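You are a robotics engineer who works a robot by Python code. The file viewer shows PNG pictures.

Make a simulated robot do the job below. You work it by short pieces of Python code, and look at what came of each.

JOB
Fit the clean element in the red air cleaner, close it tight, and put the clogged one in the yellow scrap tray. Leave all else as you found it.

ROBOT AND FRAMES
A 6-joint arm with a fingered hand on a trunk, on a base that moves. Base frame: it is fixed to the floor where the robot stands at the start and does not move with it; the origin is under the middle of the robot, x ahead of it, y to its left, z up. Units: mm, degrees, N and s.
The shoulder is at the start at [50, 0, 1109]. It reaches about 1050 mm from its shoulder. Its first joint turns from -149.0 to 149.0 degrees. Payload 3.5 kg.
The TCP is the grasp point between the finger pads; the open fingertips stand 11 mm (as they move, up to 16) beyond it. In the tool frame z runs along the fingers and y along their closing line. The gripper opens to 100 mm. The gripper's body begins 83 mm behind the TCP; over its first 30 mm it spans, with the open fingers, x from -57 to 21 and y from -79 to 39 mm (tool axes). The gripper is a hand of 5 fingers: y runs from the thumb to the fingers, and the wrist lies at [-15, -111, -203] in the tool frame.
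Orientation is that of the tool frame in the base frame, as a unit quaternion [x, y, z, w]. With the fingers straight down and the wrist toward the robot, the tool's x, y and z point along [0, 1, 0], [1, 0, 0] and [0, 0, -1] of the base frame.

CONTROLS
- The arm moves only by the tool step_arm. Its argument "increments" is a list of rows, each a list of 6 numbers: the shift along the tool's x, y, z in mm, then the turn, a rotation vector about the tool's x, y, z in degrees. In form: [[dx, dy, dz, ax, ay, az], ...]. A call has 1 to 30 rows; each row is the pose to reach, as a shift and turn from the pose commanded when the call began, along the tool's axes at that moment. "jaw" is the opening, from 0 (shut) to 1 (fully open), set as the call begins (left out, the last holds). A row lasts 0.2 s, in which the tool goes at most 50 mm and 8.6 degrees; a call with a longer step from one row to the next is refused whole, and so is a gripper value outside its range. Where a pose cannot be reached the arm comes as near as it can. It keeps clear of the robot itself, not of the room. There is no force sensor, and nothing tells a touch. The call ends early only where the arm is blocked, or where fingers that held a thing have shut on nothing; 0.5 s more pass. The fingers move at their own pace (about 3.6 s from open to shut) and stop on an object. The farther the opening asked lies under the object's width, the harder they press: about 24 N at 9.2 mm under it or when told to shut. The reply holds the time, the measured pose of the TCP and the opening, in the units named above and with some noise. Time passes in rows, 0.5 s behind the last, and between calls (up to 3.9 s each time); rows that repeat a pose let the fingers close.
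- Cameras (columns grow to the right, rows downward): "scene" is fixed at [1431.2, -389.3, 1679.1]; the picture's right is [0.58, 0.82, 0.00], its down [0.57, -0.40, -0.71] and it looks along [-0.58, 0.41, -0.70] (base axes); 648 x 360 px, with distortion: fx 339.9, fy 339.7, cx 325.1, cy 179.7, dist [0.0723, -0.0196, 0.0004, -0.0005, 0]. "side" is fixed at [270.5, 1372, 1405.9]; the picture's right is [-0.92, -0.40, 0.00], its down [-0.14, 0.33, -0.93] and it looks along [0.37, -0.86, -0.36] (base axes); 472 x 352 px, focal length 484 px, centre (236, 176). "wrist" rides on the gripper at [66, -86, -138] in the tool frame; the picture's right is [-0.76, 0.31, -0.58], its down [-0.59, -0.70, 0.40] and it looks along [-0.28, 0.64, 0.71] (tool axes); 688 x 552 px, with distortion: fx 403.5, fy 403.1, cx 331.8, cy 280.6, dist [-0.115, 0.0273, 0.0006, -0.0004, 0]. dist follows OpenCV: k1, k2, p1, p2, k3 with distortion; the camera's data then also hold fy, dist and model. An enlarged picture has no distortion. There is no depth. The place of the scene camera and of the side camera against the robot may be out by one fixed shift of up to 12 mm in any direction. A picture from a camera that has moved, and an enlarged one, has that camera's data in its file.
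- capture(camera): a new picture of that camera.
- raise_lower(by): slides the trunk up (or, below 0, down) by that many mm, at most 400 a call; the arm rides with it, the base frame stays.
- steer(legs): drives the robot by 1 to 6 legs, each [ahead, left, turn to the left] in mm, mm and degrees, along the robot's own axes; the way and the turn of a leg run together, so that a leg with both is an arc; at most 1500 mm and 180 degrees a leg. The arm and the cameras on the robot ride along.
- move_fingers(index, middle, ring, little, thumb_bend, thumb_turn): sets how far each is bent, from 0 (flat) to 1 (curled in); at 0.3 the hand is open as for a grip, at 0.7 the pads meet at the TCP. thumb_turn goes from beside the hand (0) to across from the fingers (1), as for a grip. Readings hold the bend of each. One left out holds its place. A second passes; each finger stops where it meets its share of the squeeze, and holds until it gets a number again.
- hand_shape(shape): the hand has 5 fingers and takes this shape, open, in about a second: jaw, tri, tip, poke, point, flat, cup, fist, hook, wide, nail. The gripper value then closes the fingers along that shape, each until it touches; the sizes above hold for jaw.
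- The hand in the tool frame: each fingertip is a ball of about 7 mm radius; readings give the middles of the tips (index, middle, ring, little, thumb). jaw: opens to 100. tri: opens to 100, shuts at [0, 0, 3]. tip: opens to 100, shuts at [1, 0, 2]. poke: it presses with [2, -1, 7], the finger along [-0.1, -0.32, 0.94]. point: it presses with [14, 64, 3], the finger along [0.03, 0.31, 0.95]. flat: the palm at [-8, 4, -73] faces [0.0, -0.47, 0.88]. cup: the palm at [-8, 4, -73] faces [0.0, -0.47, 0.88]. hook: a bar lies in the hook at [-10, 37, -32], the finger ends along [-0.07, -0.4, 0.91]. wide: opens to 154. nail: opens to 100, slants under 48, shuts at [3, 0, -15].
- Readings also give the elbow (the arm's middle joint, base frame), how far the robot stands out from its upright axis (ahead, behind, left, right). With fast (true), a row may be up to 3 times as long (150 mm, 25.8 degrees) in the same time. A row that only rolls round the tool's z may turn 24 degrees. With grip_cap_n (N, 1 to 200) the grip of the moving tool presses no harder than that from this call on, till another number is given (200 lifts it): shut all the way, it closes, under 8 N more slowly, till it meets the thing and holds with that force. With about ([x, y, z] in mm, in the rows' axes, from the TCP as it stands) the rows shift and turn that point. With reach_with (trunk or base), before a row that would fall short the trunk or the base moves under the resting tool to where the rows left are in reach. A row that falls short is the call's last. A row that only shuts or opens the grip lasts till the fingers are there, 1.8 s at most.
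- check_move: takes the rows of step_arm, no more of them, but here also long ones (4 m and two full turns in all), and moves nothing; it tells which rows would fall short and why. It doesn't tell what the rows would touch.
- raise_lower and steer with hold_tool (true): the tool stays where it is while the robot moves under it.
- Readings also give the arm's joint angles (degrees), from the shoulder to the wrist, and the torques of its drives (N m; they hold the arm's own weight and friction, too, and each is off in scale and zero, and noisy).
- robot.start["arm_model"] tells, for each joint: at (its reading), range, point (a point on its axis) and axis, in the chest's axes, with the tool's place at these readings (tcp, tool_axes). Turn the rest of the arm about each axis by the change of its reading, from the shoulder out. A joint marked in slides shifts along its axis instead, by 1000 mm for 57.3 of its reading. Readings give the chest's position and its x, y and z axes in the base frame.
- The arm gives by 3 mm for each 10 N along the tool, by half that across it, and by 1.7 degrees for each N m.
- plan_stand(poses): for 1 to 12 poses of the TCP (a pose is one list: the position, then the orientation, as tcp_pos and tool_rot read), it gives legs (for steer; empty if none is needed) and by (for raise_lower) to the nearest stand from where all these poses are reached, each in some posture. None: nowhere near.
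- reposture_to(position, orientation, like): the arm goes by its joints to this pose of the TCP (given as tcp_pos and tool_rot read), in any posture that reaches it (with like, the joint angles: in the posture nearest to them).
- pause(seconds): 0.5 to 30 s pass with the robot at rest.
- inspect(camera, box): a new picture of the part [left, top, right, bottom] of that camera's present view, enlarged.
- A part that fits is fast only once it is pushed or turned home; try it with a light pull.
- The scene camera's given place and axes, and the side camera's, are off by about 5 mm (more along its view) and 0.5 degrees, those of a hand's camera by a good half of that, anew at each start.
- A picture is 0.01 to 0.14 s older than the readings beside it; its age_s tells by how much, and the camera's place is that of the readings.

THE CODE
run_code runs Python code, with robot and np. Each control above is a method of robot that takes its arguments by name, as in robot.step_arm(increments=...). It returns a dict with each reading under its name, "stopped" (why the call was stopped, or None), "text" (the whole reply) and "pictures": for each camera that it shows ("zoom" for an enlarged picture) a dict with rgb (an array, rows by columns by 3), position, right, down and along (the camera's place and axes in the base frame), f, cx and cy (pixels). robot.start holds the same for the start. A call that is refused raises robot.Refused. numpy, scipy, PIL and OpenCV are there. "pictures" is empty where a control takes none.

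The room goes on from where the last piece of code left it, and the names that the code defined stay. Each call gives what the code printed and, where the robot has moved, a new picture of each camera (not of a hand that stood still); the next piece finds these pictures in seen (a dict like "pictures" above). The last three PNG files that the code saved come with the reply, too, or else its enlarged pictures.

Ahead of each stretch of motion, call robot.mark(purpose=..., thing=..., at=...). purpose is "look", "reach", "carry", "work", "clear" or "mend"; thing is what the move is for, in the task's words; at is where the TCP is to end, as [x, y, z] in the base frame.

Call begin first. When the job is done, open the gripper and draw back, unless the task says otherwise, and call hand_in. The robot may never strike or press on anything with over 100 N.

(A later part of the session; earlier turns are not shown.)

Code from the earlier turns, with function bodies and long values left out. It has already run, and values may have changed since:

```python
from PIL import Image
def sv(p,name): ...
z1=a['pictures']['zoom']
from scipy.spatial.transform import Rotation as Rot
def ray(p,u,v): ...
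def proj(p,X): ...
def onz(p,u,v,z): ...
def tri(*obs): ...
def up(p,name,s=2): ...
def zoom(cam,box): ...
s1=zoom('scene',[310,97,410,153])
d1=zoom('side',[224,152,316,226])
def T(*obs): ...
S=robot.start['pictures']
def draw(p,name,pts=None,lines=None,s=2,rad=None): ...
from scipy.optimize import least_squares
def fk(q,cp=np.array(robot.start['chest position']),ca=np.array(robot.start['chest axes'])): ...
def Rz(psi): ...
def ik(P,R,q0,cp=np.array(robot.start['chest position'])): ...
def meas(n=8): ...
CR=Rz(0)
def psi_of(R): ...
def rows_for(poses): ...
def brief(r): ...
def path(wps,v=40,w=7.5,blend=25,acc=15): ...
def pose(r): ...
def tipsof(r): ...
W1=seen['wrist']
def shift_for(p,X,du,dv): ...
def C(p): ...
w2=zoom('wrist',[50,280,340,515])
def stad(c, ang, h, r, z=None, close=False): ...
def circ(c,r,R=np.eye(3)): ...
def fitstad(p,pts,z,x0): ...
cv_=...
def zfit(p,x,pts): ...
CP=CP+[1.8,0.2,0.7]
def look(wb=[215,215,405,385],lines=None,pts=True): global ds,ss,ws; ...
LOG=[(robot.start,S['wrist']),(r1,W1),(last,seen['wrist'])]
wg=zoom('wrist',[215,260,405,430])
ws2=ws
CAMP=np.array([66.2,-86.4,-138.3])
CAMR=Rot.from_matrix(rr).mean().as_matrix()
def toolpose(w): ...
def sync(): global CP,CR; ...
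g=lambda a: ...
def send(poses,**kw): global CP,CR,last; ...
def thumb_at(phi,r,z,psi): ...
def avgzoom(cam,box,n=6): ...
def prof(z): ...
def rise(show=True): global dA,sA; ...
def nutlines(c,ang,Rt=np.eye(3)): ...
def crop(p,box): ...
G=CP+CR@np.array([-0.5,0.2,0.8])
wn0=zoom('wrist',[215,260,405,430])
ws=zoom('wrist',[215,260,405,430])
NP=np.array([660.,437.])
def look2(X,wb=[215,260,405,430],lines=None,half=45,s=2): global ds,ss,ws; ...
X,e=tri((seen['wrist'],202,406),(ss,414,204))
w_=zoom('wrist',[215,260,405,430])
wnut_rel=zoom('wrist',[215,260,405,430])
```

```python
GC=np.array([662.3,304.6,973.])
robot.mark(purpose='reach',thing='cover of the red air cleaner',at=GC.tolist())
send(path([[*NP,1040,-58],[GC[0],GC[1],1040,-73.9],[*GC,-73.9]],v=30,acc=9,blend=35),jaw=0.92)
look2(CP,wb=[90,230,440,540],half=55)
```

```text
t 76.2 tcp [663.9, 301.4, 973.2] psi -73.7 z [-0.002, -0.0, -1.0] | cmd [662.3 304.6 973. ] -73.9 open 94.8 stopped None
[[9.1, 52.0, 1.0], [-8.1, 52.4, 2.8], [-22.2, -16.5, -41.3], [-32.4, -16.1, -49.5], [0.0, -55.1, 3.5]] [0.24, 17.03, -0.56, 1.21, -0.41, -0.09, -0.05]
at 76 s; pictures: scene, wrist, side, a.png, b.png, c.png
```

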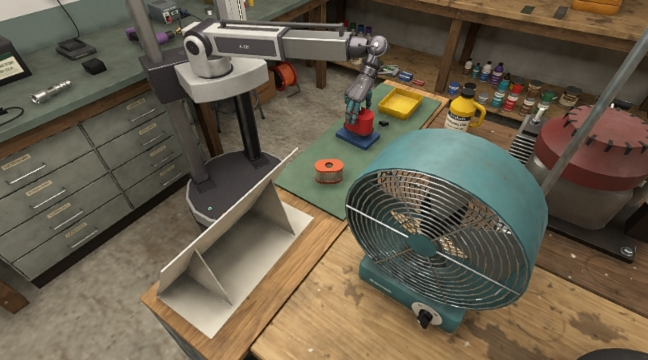

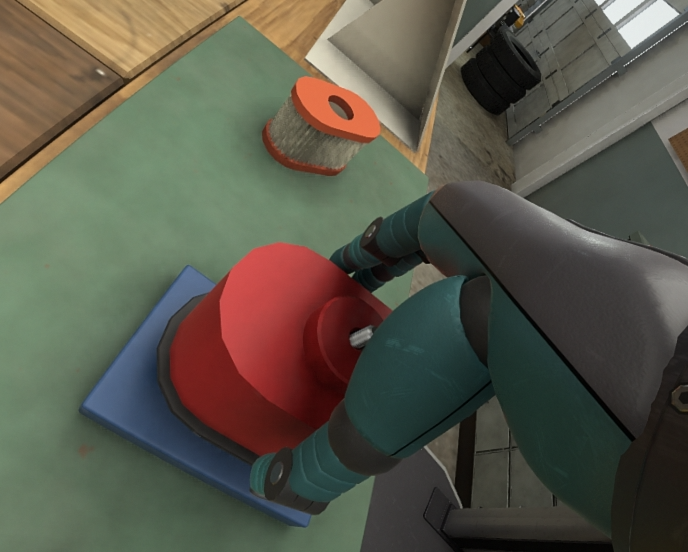

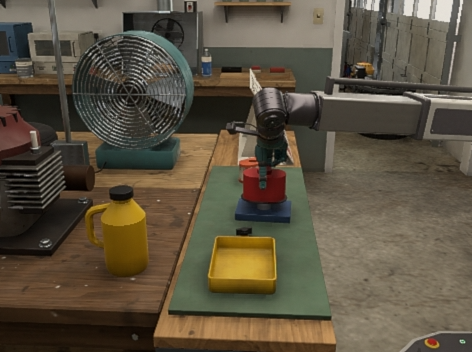

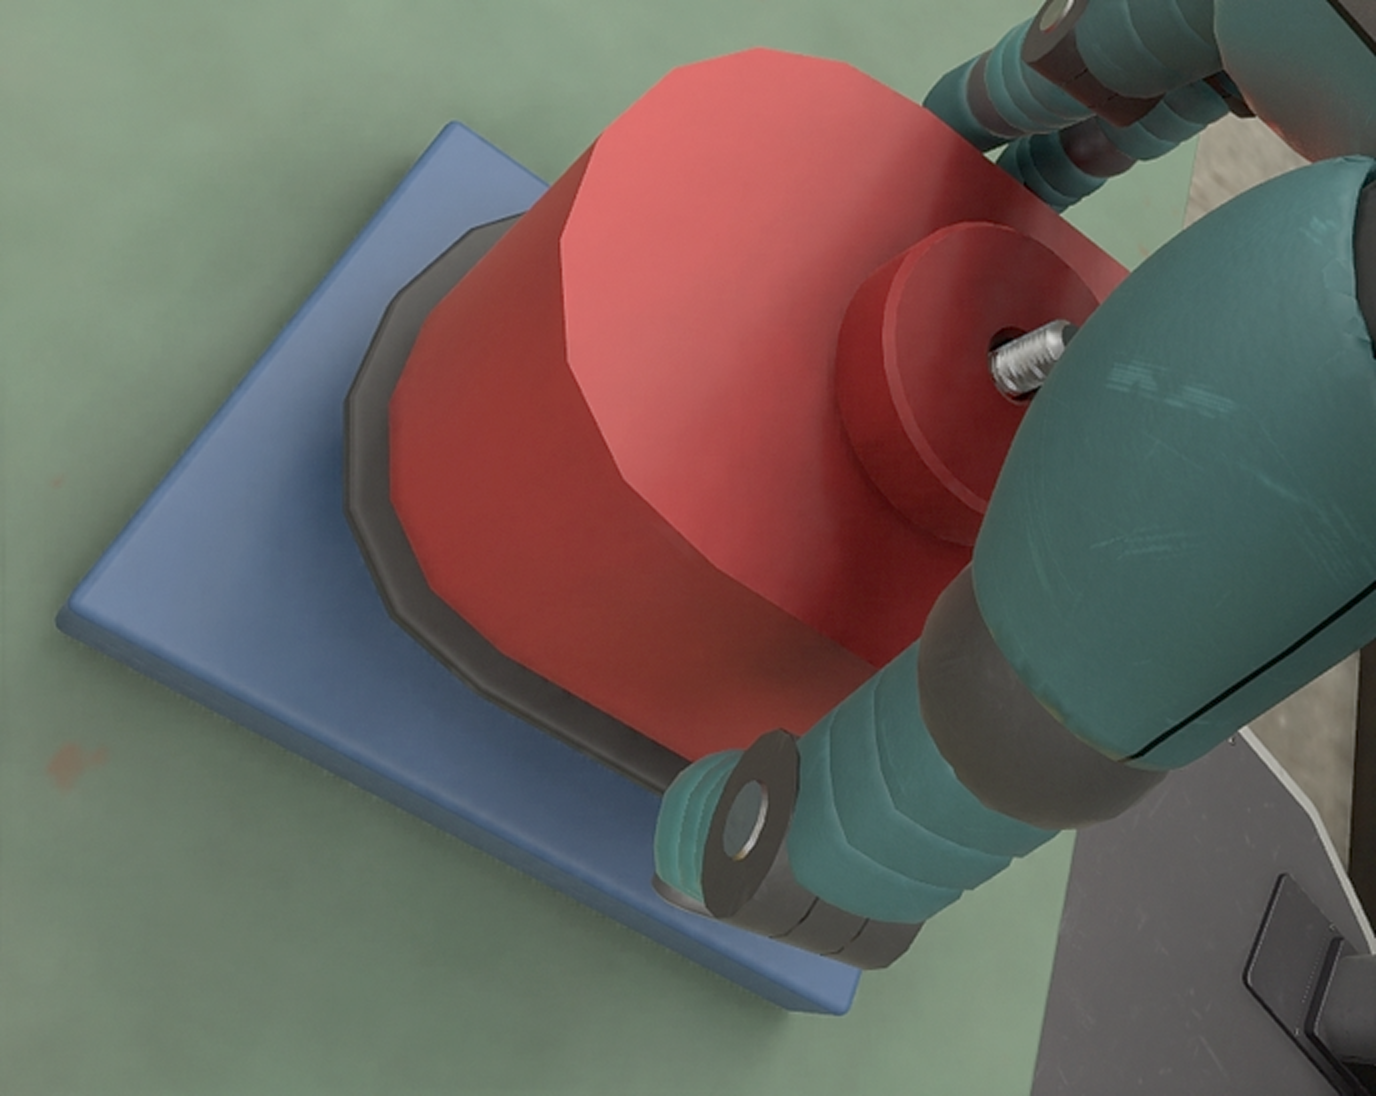

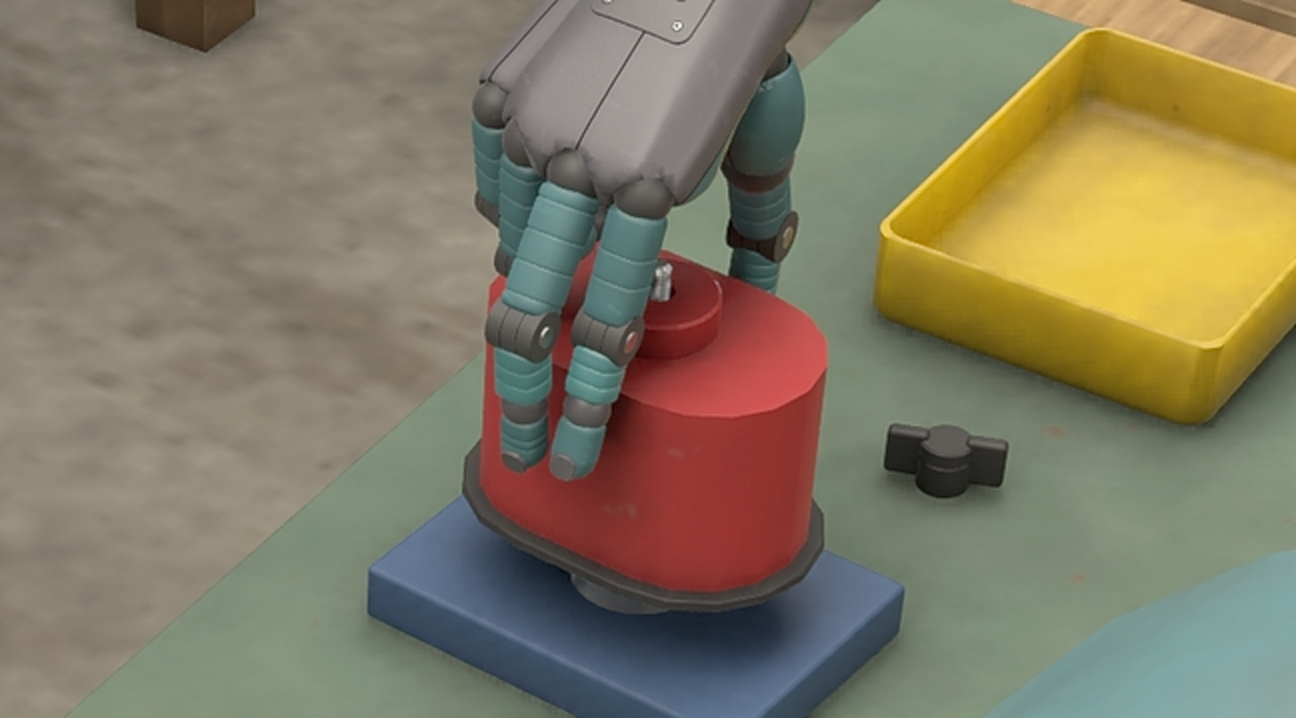

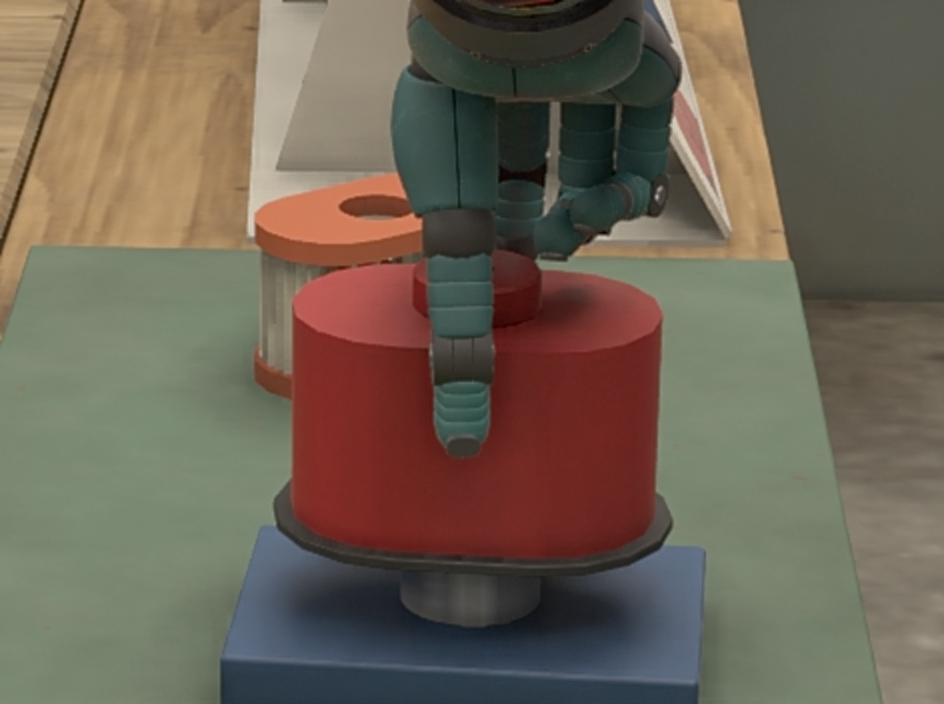

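```python
def TF(p):
    q=dict(p);q['position']=CAMP.copy();q['right'],q['down'],q['along']=CAMR.T;return q
FL=np.diag([1,-1,-1.])  # object frame (z up) seen in the tool frame
def pnp(p,M,uv,x0,dof=6):
    uv=np.array(uv)/2
    def un(x): return x[:3],Rot.from_rotvec(x[3:6] if dof==6 else [0,0,x[3]],degrees=True).as_matrix()@FL
    def f(x):
        t,R=un(x);return (proj(TF(p),M@R.T+t)-uv).ravel()
    s=least_squares(f,np.r_[x0,np.zeros(dof-3)]);return s.x,round(float(s.fun.std()*2),1)
COVT=stad([0,0,0],0,19.3,34.75);COVB=stad([0,0,-63.8],0,19.3,34.75)
wc0=ws;ssc0=ss;dsc0=ds
top={0:(717,566),1:(624,477),2:(567,358),3:(561,238),4:(598,136),5:(670,70),6:(759,47),7:(847,63)};bot={3:(390,412),2:(392,500),1:(429,585),0:(502,651)}
M=np.r_[COVT[list(top)],COVB[list(bot)]];uv=list(top.values())+list(bot.values())
print(pnp(wc0,M,uv,[0,0,-16]),pnp(wc0,M,uv,[0,0,-16],4))
M=np.r_[COVT[list(cv_)],COVB[[3,2,1,0,16]]];uv=list(cv_.values())+[(430,382),(424,469),(457,558),(524,626),(838,795)]
print(pnp(w2,M,uv,[0,0,60]),pnp(w2,M,uv,[0,0,60],4))
# cover top in the two pictures with the nut held, half a turn apart
print(pnp(wg,COVT[[1,5,6,7,8]],[(138,975),(99,157),(250,111),(402,127),(542,198)],[0,0,25],4))
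print(pnp(ws2,COVT[[1,6,7,8]],[(67,1043),(107,205),(262,171),(418,202)],[0,0,25],4))
```

```text
(array([  1.12,   0.02, -13.13,   0.07,  -0.1 ,   0.17]), 3.0) (array([  1.11,   0.03, -13.1 ,   0.11]), 3.0)
(array([10.25,  6.1 , 69.54, -0.22,  0.18,  2.5 ]), 3.0) (array([10.28,  6.18, 69.62,  2.59]), 3.0)
(array([-0.43,  0.39, 14.2 , -9.77]), 22.2)
(array([  1.78,   1.39,  26.17, -16.92]), 2.8)
at 76 s; pictures: none, as the robot has not moved
```

```python
send([(CP+CR@[0,-.8,0],CR)]*6,jaw=0.55,grip_cap_n=16);print(last['fingertips'])
wc1=zoom('wrist',[90,230,440,540]);CG=(CP.copy(),CR.copy())
CS=np.array([664.,170.])
robot.mark(purpose='carry',thing='cover of the red air cleaner',at=[664,170,924])
send(path([[CP[0],CP[1],1074,-73.9]],v=18,acc=5))
look2(CP-[0,0,60],wb=[90,230,440,540],half=65);wc2=ws
```

```text
t 78.6 tcp [662.2, 304.0, 974.0] psi -73.8 z [-0.002, 0.002, -1.0] | cmd [662.08 305.37 973.  ] -73.9 open 63.3 stopped None
[[8.7, 40.1, 3.8], [-8.7, 38.8, 4.8], [-23.0, -20.2, -53.9], [-32.0, -17.8, -62.3], [0.2, -41.8, 2.4]]
t 80.8 tcp [663.1, 305.7, 1073.2] psi -73.6 z [-0.002, -0.002, -1.0] | cmd [ 662.08  305.37 1074.  ] -73.9 open 62.9 stopped None
[[9.2, 39.0, 3.5], [-8.7, 38.8, 4.8], [-23.2, -18.4, -53.4], [-32.0, -17.8, -62.3], [0.2, -41.8, 2.4]] [0.76, 16.87, -1.15, 5.09, -0.62, -0.04, -0.17]
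at 81 s; pictures: scene, wrist, side, a.png, b.png, c.png
```

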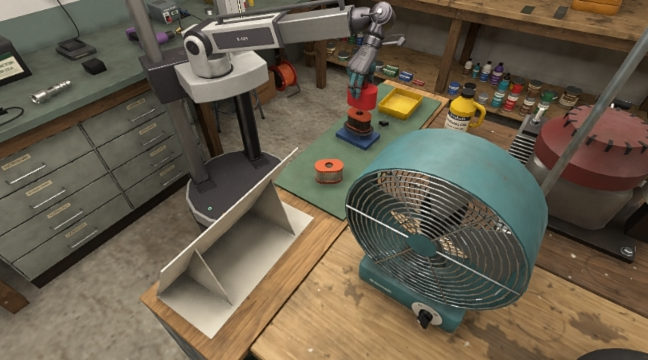

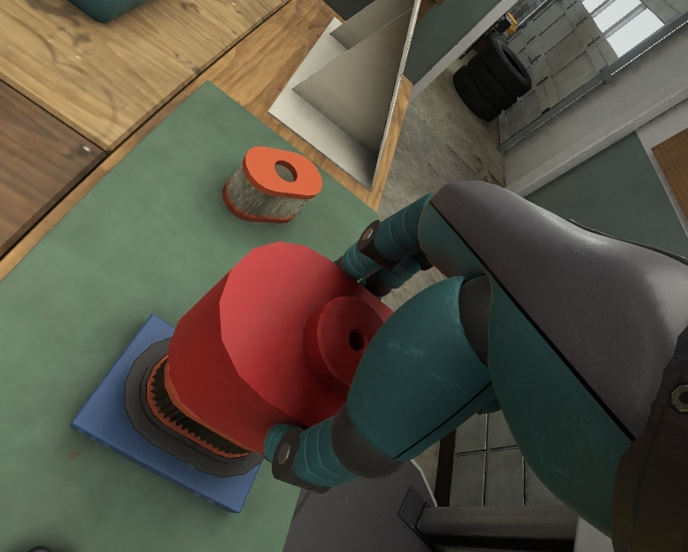

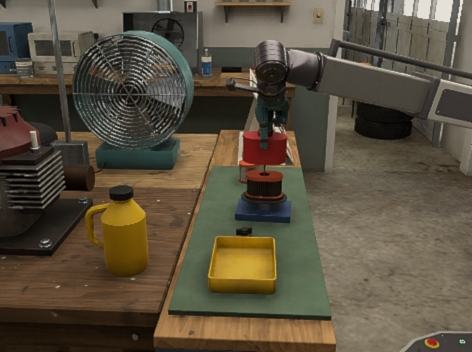

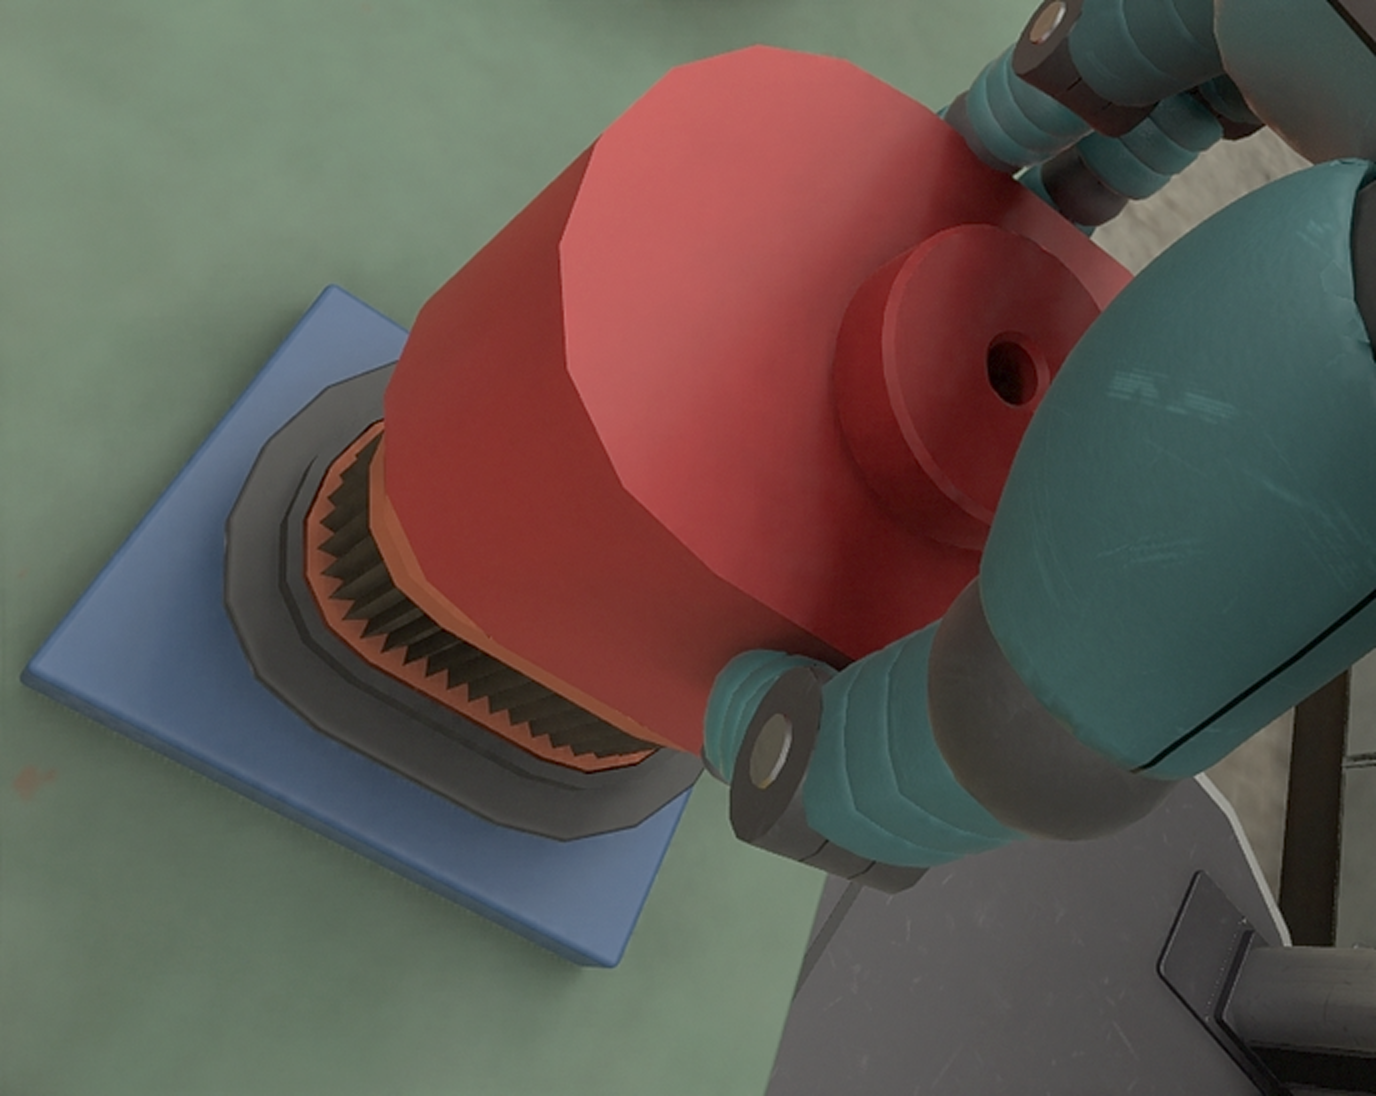

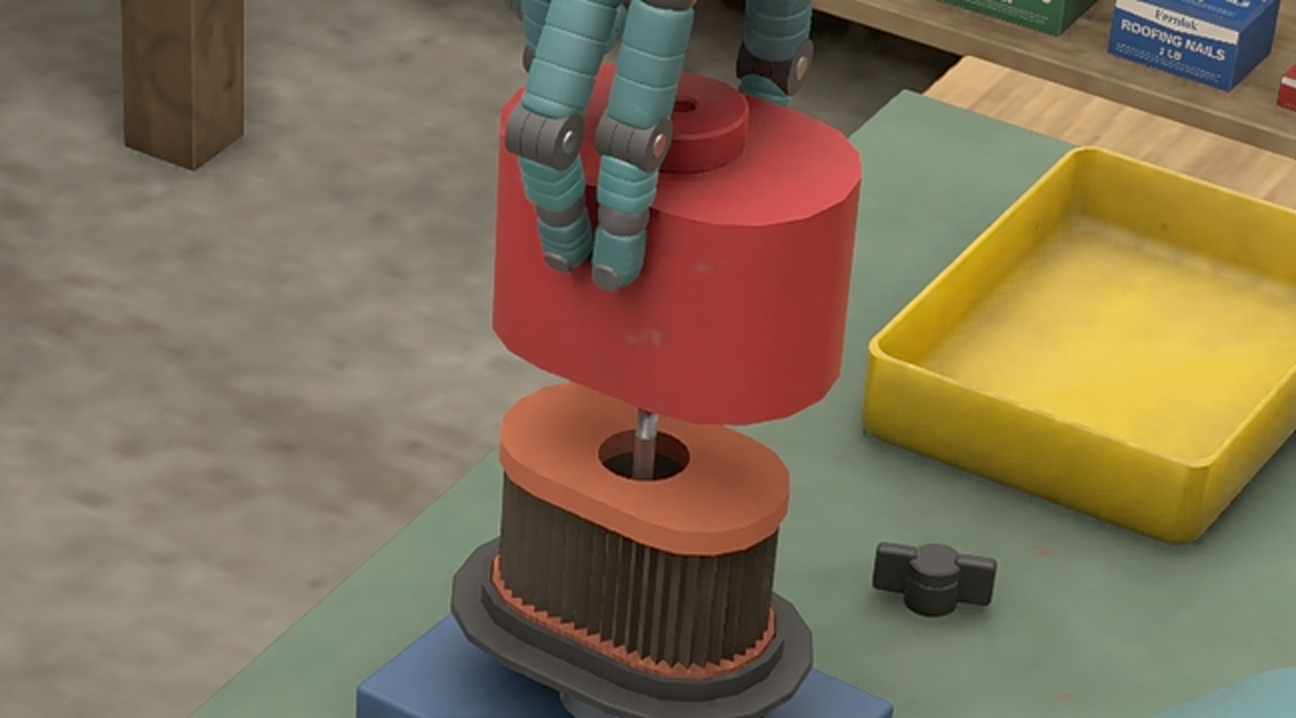

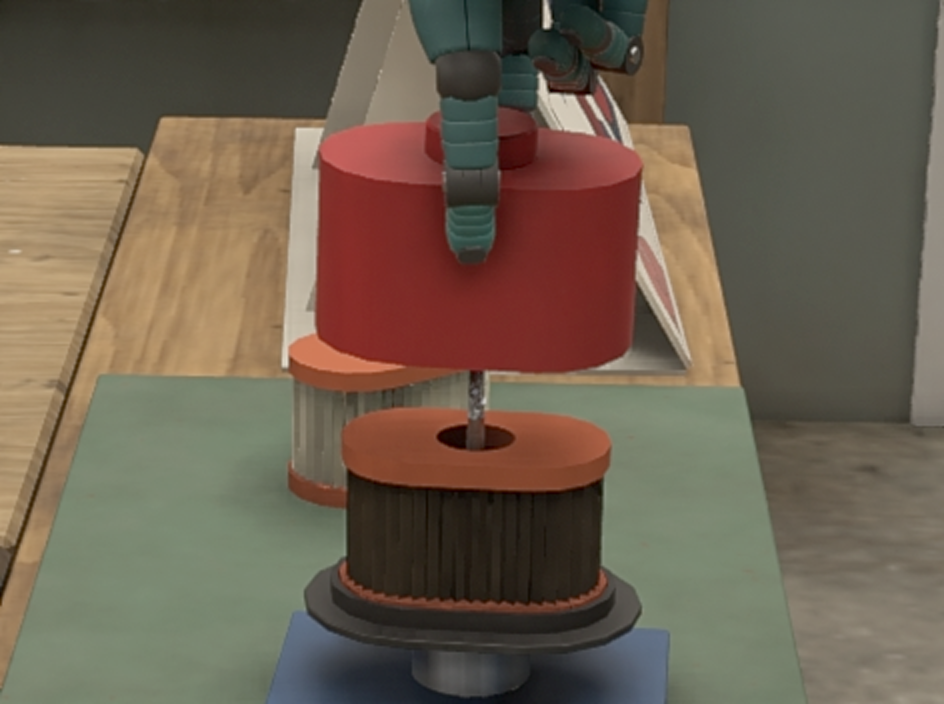

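```python
ssc2,dsc2=ss,ds
send(path([[661,285,1081,-73.9],[*CS,1070,-73.9],[*CS,935,-73.9]],v=36,acc=10,blend=40)+[(np.r_[CS,z],Rz(-73.9)) for z in (930,926.5,924)])
wc3=zoom('wrist',[90,230,440,540])
look2(CP+[0,50,0],wb=[90,230,440,540],half=65)
```

```text
t 83.8 tcp [665.0, 169.1, 924.2] psi -73.6 z [-0.002, -0.002, -1.0] | cmd [664. 170. 924.] -73.9 open 62.8 stopped None
[[9.2, 39.0, 3.5], [-8.7, 38.8, 4.8], [-23.2, -18.4, -53.4], [-32.0, -17.8, -62.3], [0.2, -41.8, 2.4]] [0.55, 16.12, -0.82, -0.21, -0.48, -0.07, 0.0]
at 84 s; pictures: scene, wrist, side, a.png, b.png, c.png
```

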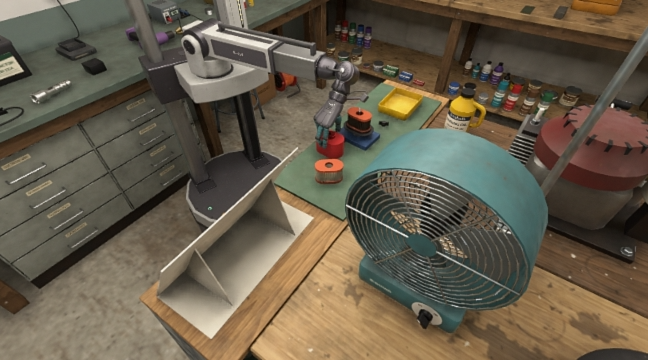

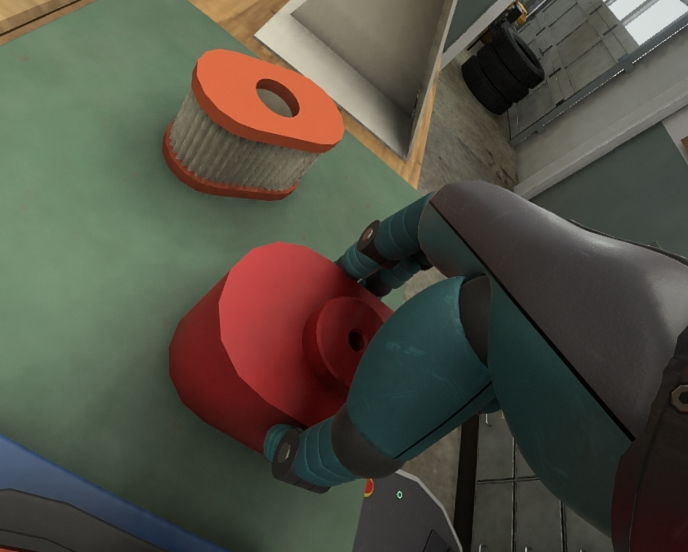

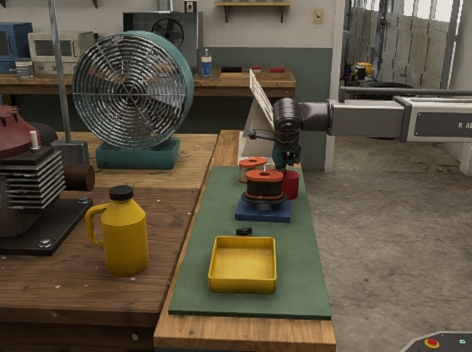

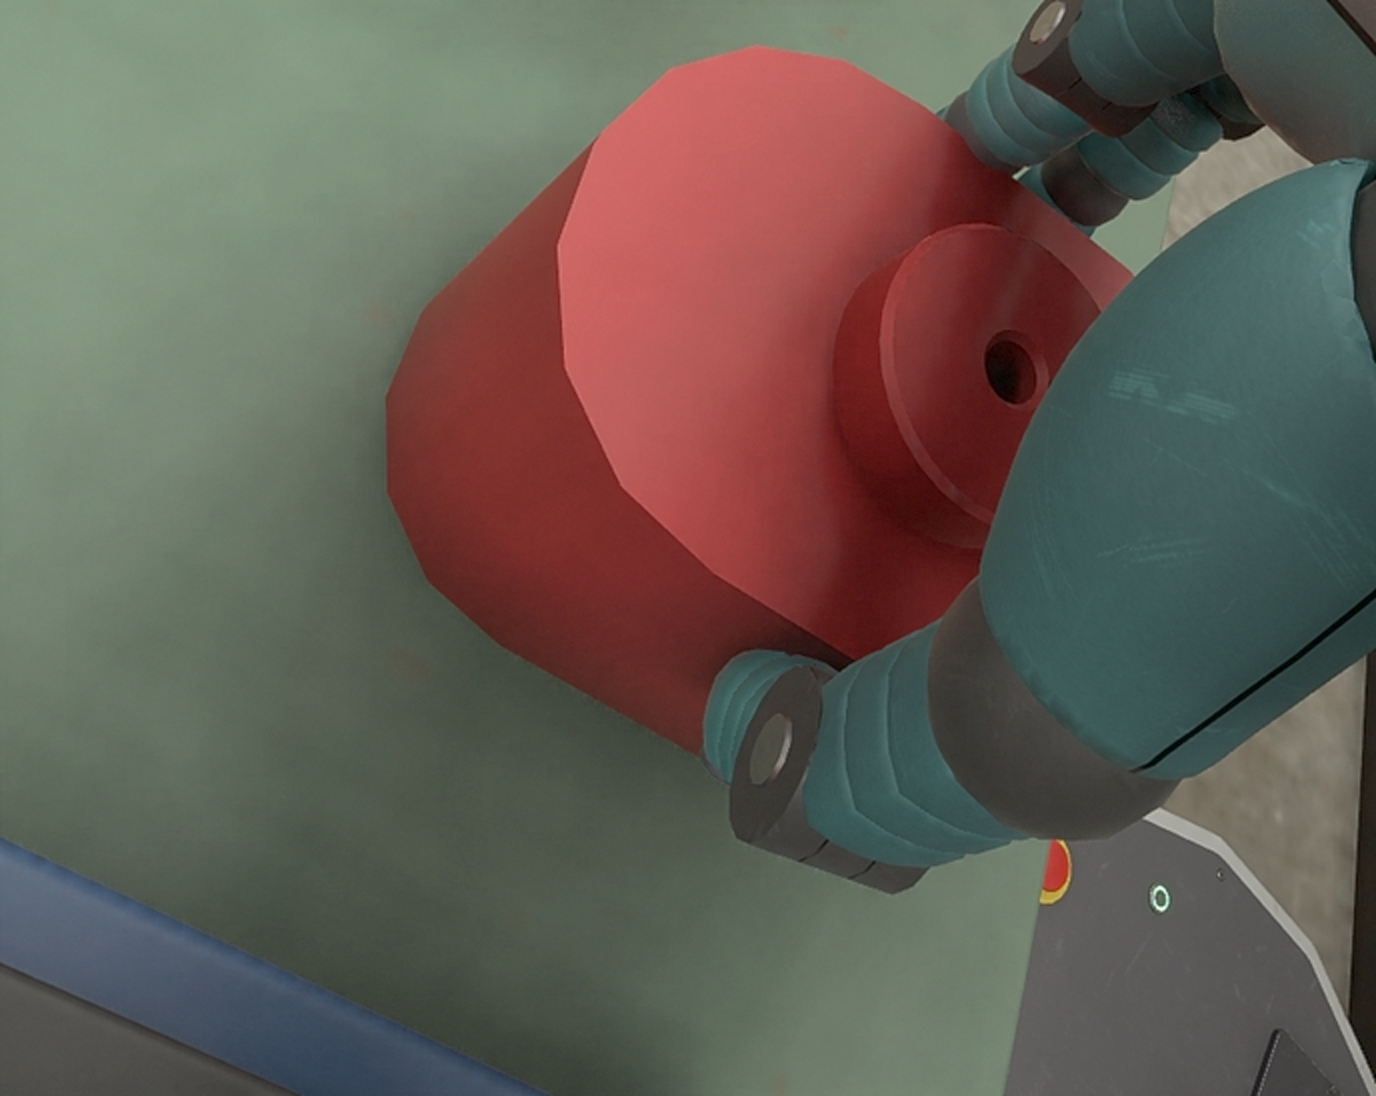

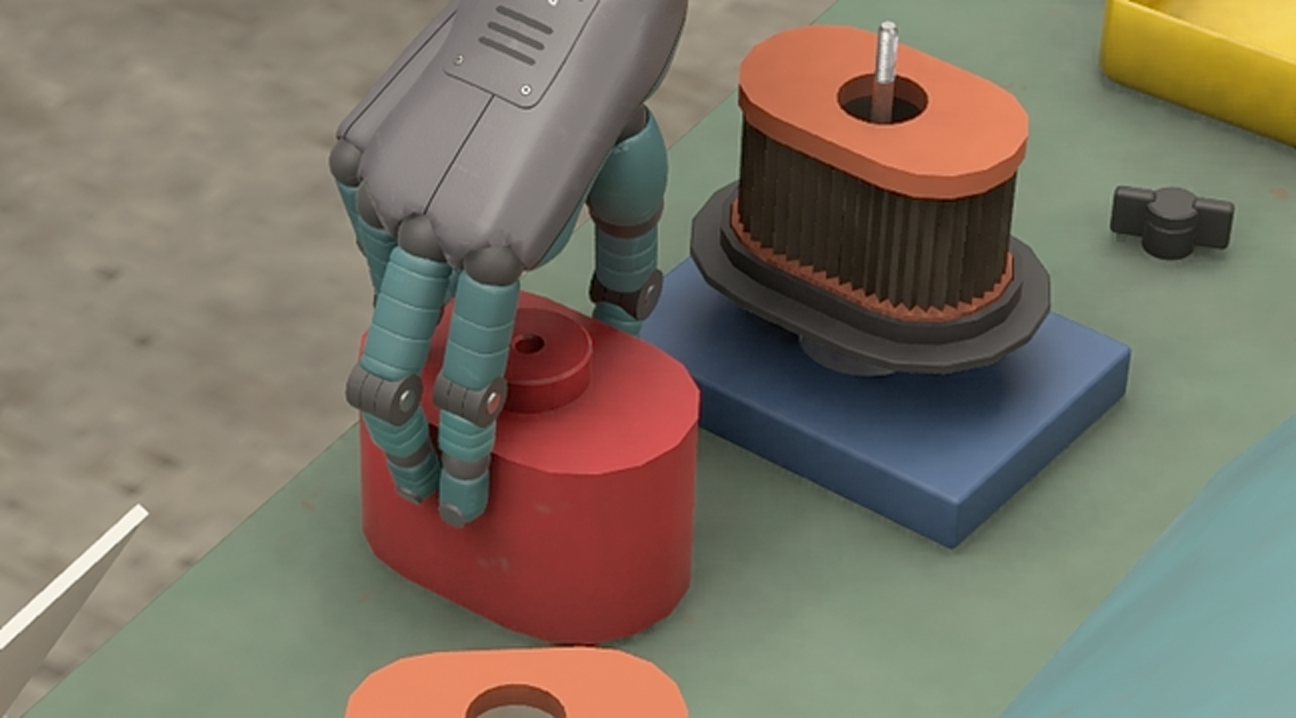

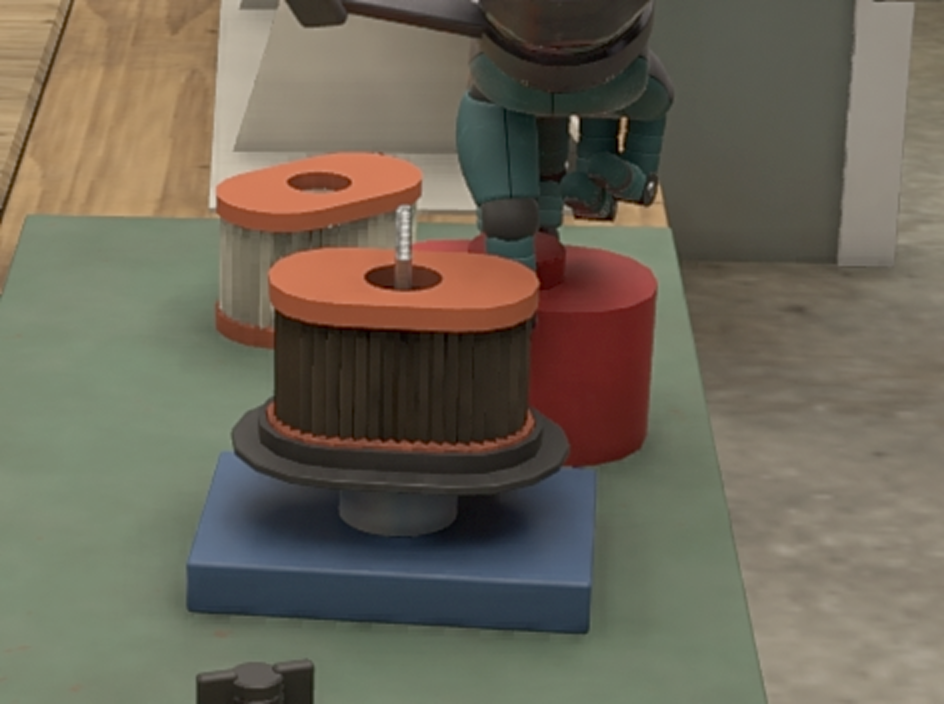

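```python
SB=[305,94,413,154];DB=[222,152,310,218]
ref_s=avgzoom('scene',SB);ref_d=avgzoom('side',DB);wel=zoom('wrist',[150,35,360,210]);CSG=(CP.copy(),CR.copy())
print('old el hole',T((ss,883,99),(ds,403,277)),'stud top',T((ss,888,25),(ds,405,206)))
robot.mark(purpose='clear',thing='cover of the red air cleaner',at=[664,170,1000])
send([(CP,CR)]*3,jaw=0.86)
wc4=zoom('wrist',[90,230,440,540])
GE=np.array([662.1,305.2,970.])
robot.mark(purpose='reach',thing='clogged element',at=GE.tolist())
send(path([[*CS,1045,-73.9],[GE[0],GE[1],1045,-73.9],[*GE,-73.9]],v=32,acc=9,blend=35),jaw=0.8)
look2(CP,wb=[90,230,440,540],half=55);we0=ws
```

```text
old el hole (array([662.64, 305.22, 984.25]), [0.1, 0.1]) stud top (array([ 662.65,  304.74, 1010.07]), [0.1, 0.1])
t 85.9 tcp [665.3, 169.5, 924.2] psi -73.6 z [-0.002, -0.002, -1.0] | cmd [664. 170. 924.] -73.9 open 79.9 stopped None
t 89.1 tcp [663.2, 304.0, 971.7] psi -73.6 z [-0.002, -0.002, -1.0] | cmd [662.1 305.2 970. ] -73.9 open 82.1 stopped None
[[8.2, 48.0, 2.8], [-8.9, 46.6, 3.8], [-22.9, -16.0, -40.6], [-32.9, -16.3, -48.6], [0.1, -47.8, 2.3]] [-0.27, 17.75, -0.46, 0.97, -0.4, -0.11, 0.06]
at 89 s; pictures: scene, wrist, side, a.png, b.png, c.png
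```

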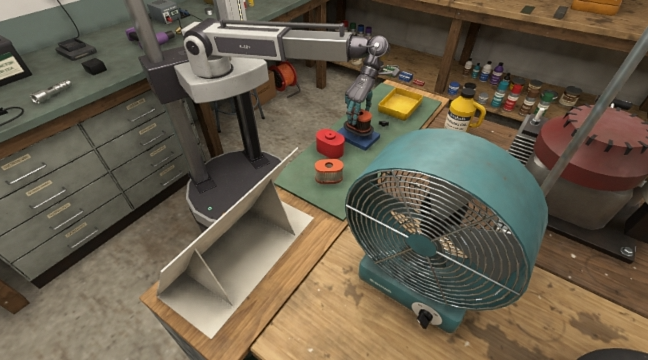

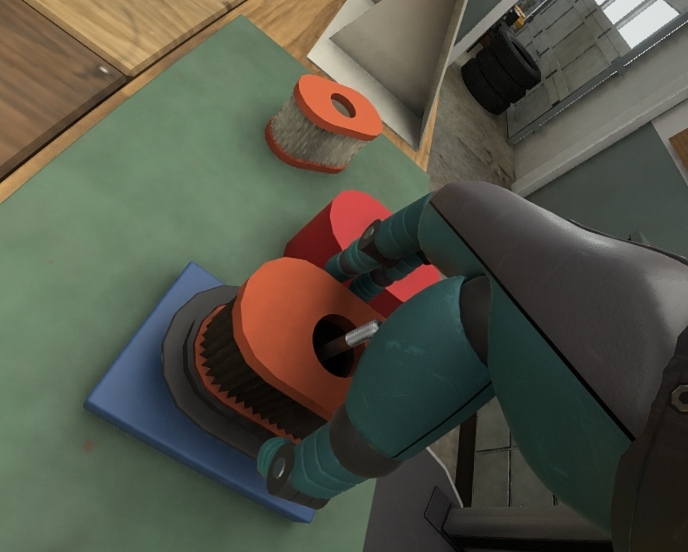

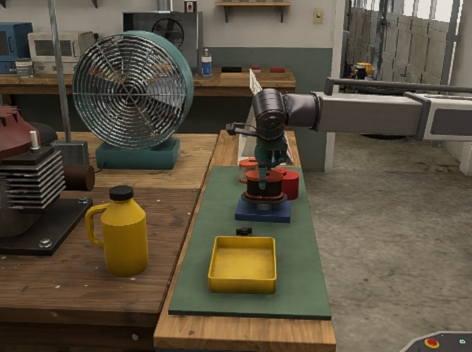

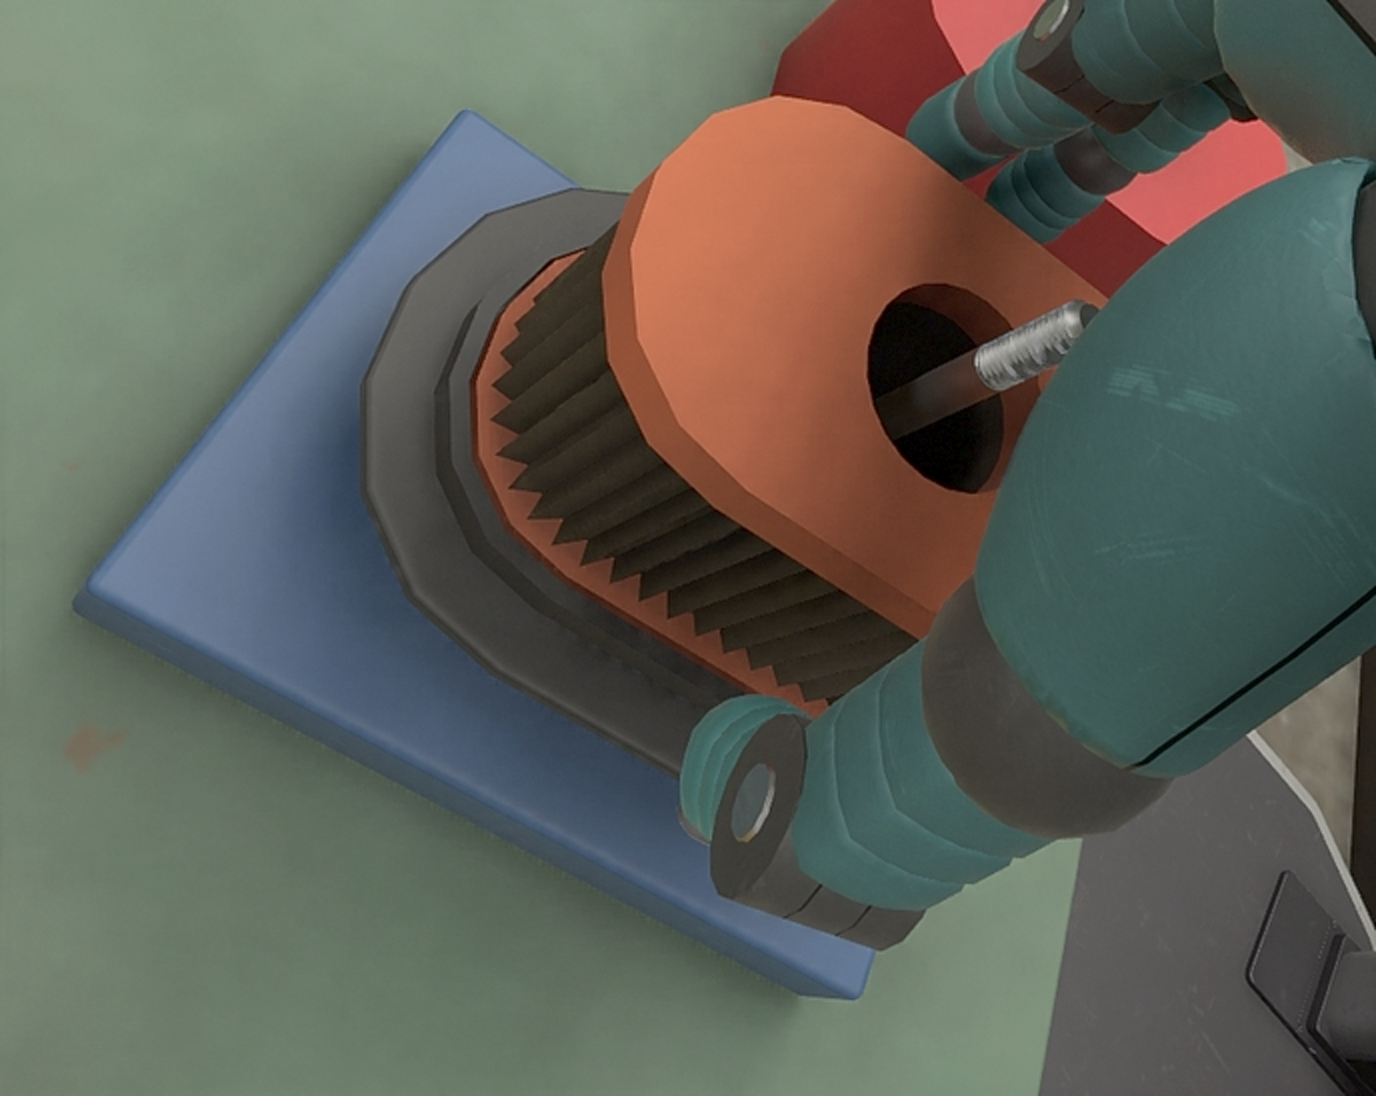

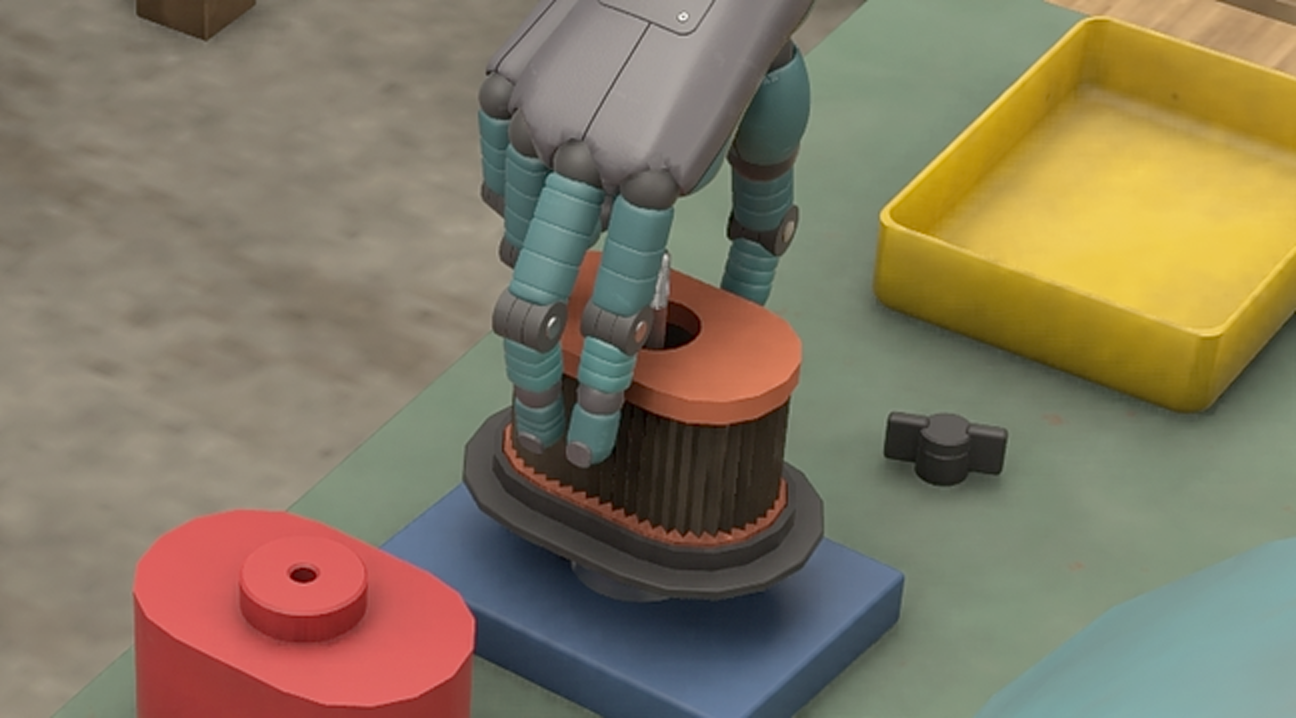

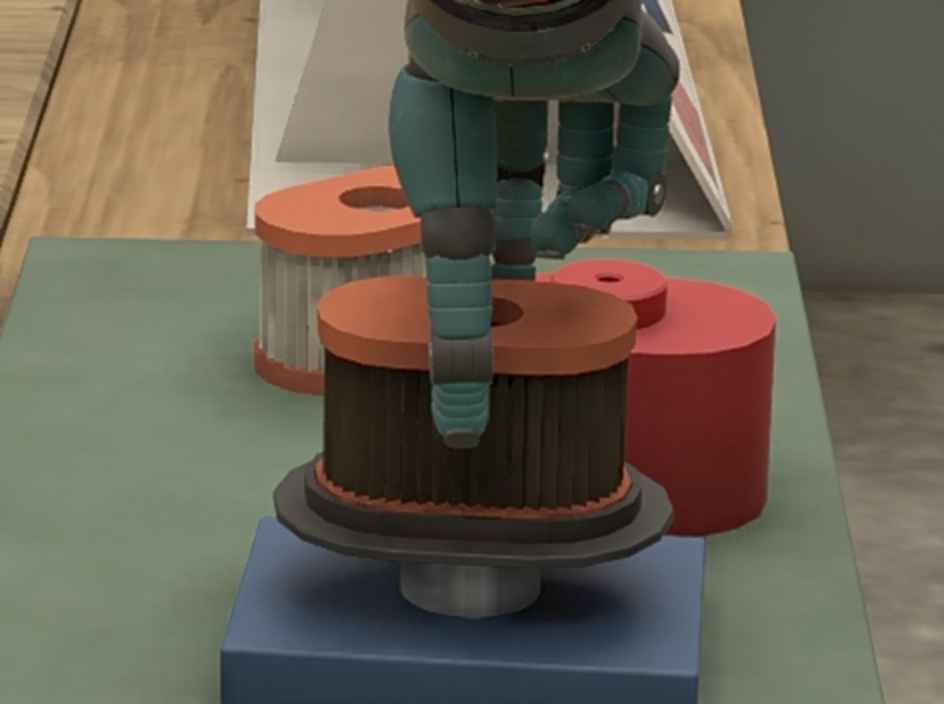

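```python
send([(CP,CR)],jaw=0.40,grip_cap_n=16);print(last['fingertips'])
we1=zoom('wrist',[90,230,440,540]);EG=(CP.copy(),CR.copy())
robot.mark(purpose='carry',thing='clogged element',at=[604,580,924])
send([(CP+[0,0,z],CR) for z in (2,5,9)])
look2(CP,wb=[90,230,440,540],half=55,s=1);we2=ws
Cz=C(z1);Cs=C(S['side'])
tr=[tri((Cz,*a),(Cs,*b))[0] for a,b in (((446,99),(214,236.5)),((362,71),(275,238)),((498,46),(207,277)),((416,21),(277,280)))];print(np.array(tr),np.mean(tr,0))
```

```text
t 90.6 tcp [662.4, 304.3, 973.5] psi -73.6 z [-0.001, -0.004, -1.0] | cmd [662.1 305.2 970. ] -73.9 open 50.7 stopped None
[[8.8, 30.9, 4.0], [-9.0, 30.6, 4.5], [-23.5, -17.2, -44.9], [-31.7, -17.5, -55.3], [0.8, -34.0, 3.8]]
t 91.6 tcp [662.5, 304.4, 980.2] psi -73.7 z [0.001, -0.004, -1.0] | cmd [662.1 305.2 979. ] -73.9 open 49.0 stopped None
[[8.8, 30.9, 4.0], [-7.8, 30.5, 3.9], [-23.4, -18.6, -55.2], [-32.1, -17.2, -62.6], [0.3, -34.0, 3.4]] [-1.55, 18.03, -0.4, 2.78, -0.21, -0.16, -0.11]
[[691.52 527.73 912.63]
 [570.86 482.67 911.39]
 [635.47 680.94 913.24]
 [514.24 636.94 911.35]] [603.02 582.07 912.15]
at 92 s; pictures: scene, wrist, side, a.png, b.png, c.png
```

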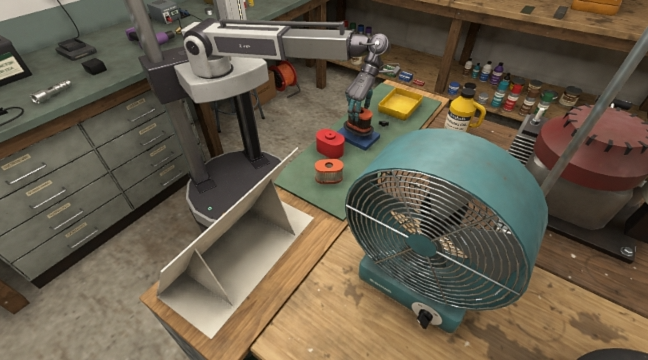

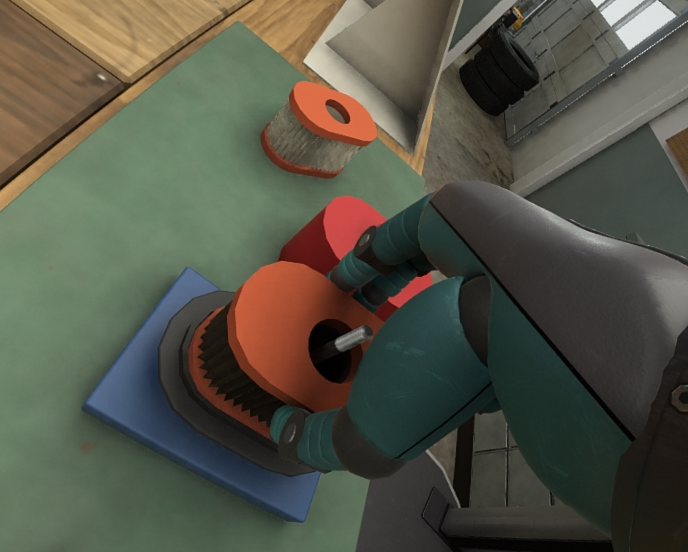

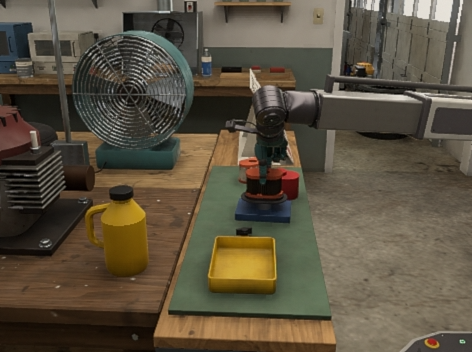

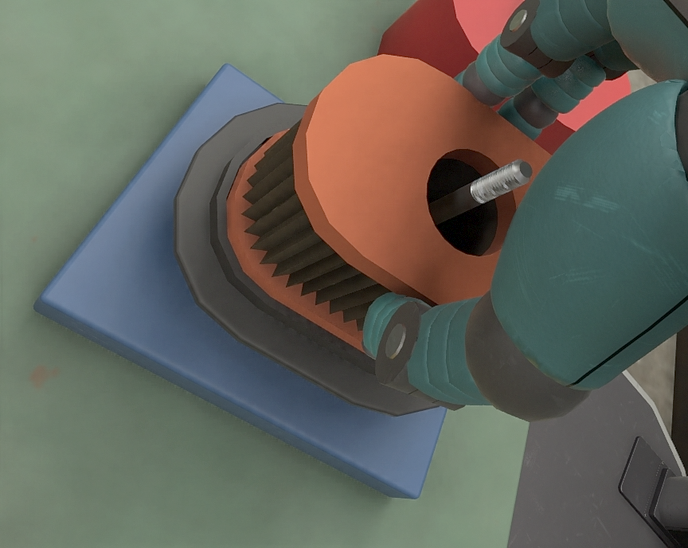

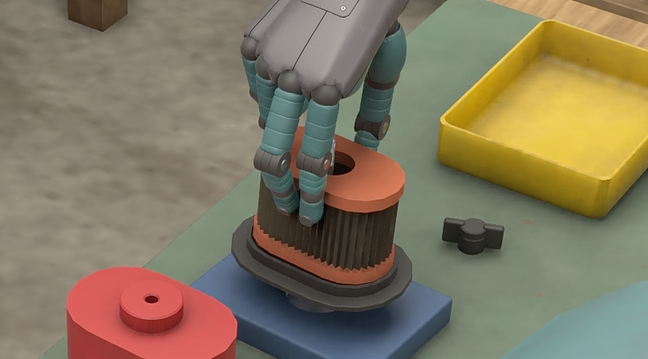

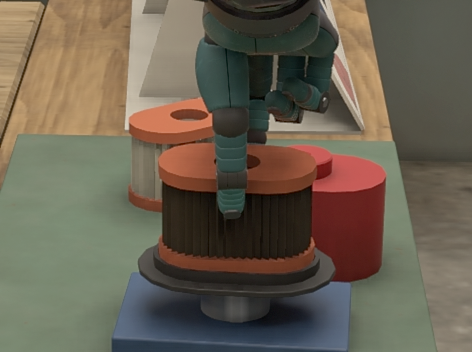

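```python
TP=np.array([605.,577.])
send(path([[CP[0],CP[1],1090,-73.9],[*TP,1030,-32],[*TP,938,-32]],v=36,acc=7,blend=25)+[(np.r_[TP,z],Rz(-32)) for z in (933,929,926)])
look2(CP,wb=[90,230,440,540],half=65);we3=ws
Image.fromarray(g(np.concatenate([we2['rgb'],we3['rgb']],1))).save('a.png')
```

```text
t 96.1 tcp [603.8, 576.8, 927.7] psi -32.1 z [0.005, 0.003, -1.0] | cmd [605. 577. 926.] -32.0 open 49.0 stopped None
[[8.8, 30.9, 4.0], [-9.0, 31.6, 4.7], [-23.4, -18.6, -55.2], [-32.1, -17.2, -62.6], [-0.3, -33.8, 3.1]] [0.34, 19.12, -1.06, 0.32, -0.42, 0.12, -0.05]
at 96 s; pictures: scene, wrist, side, b.png, c.png, a.png
```

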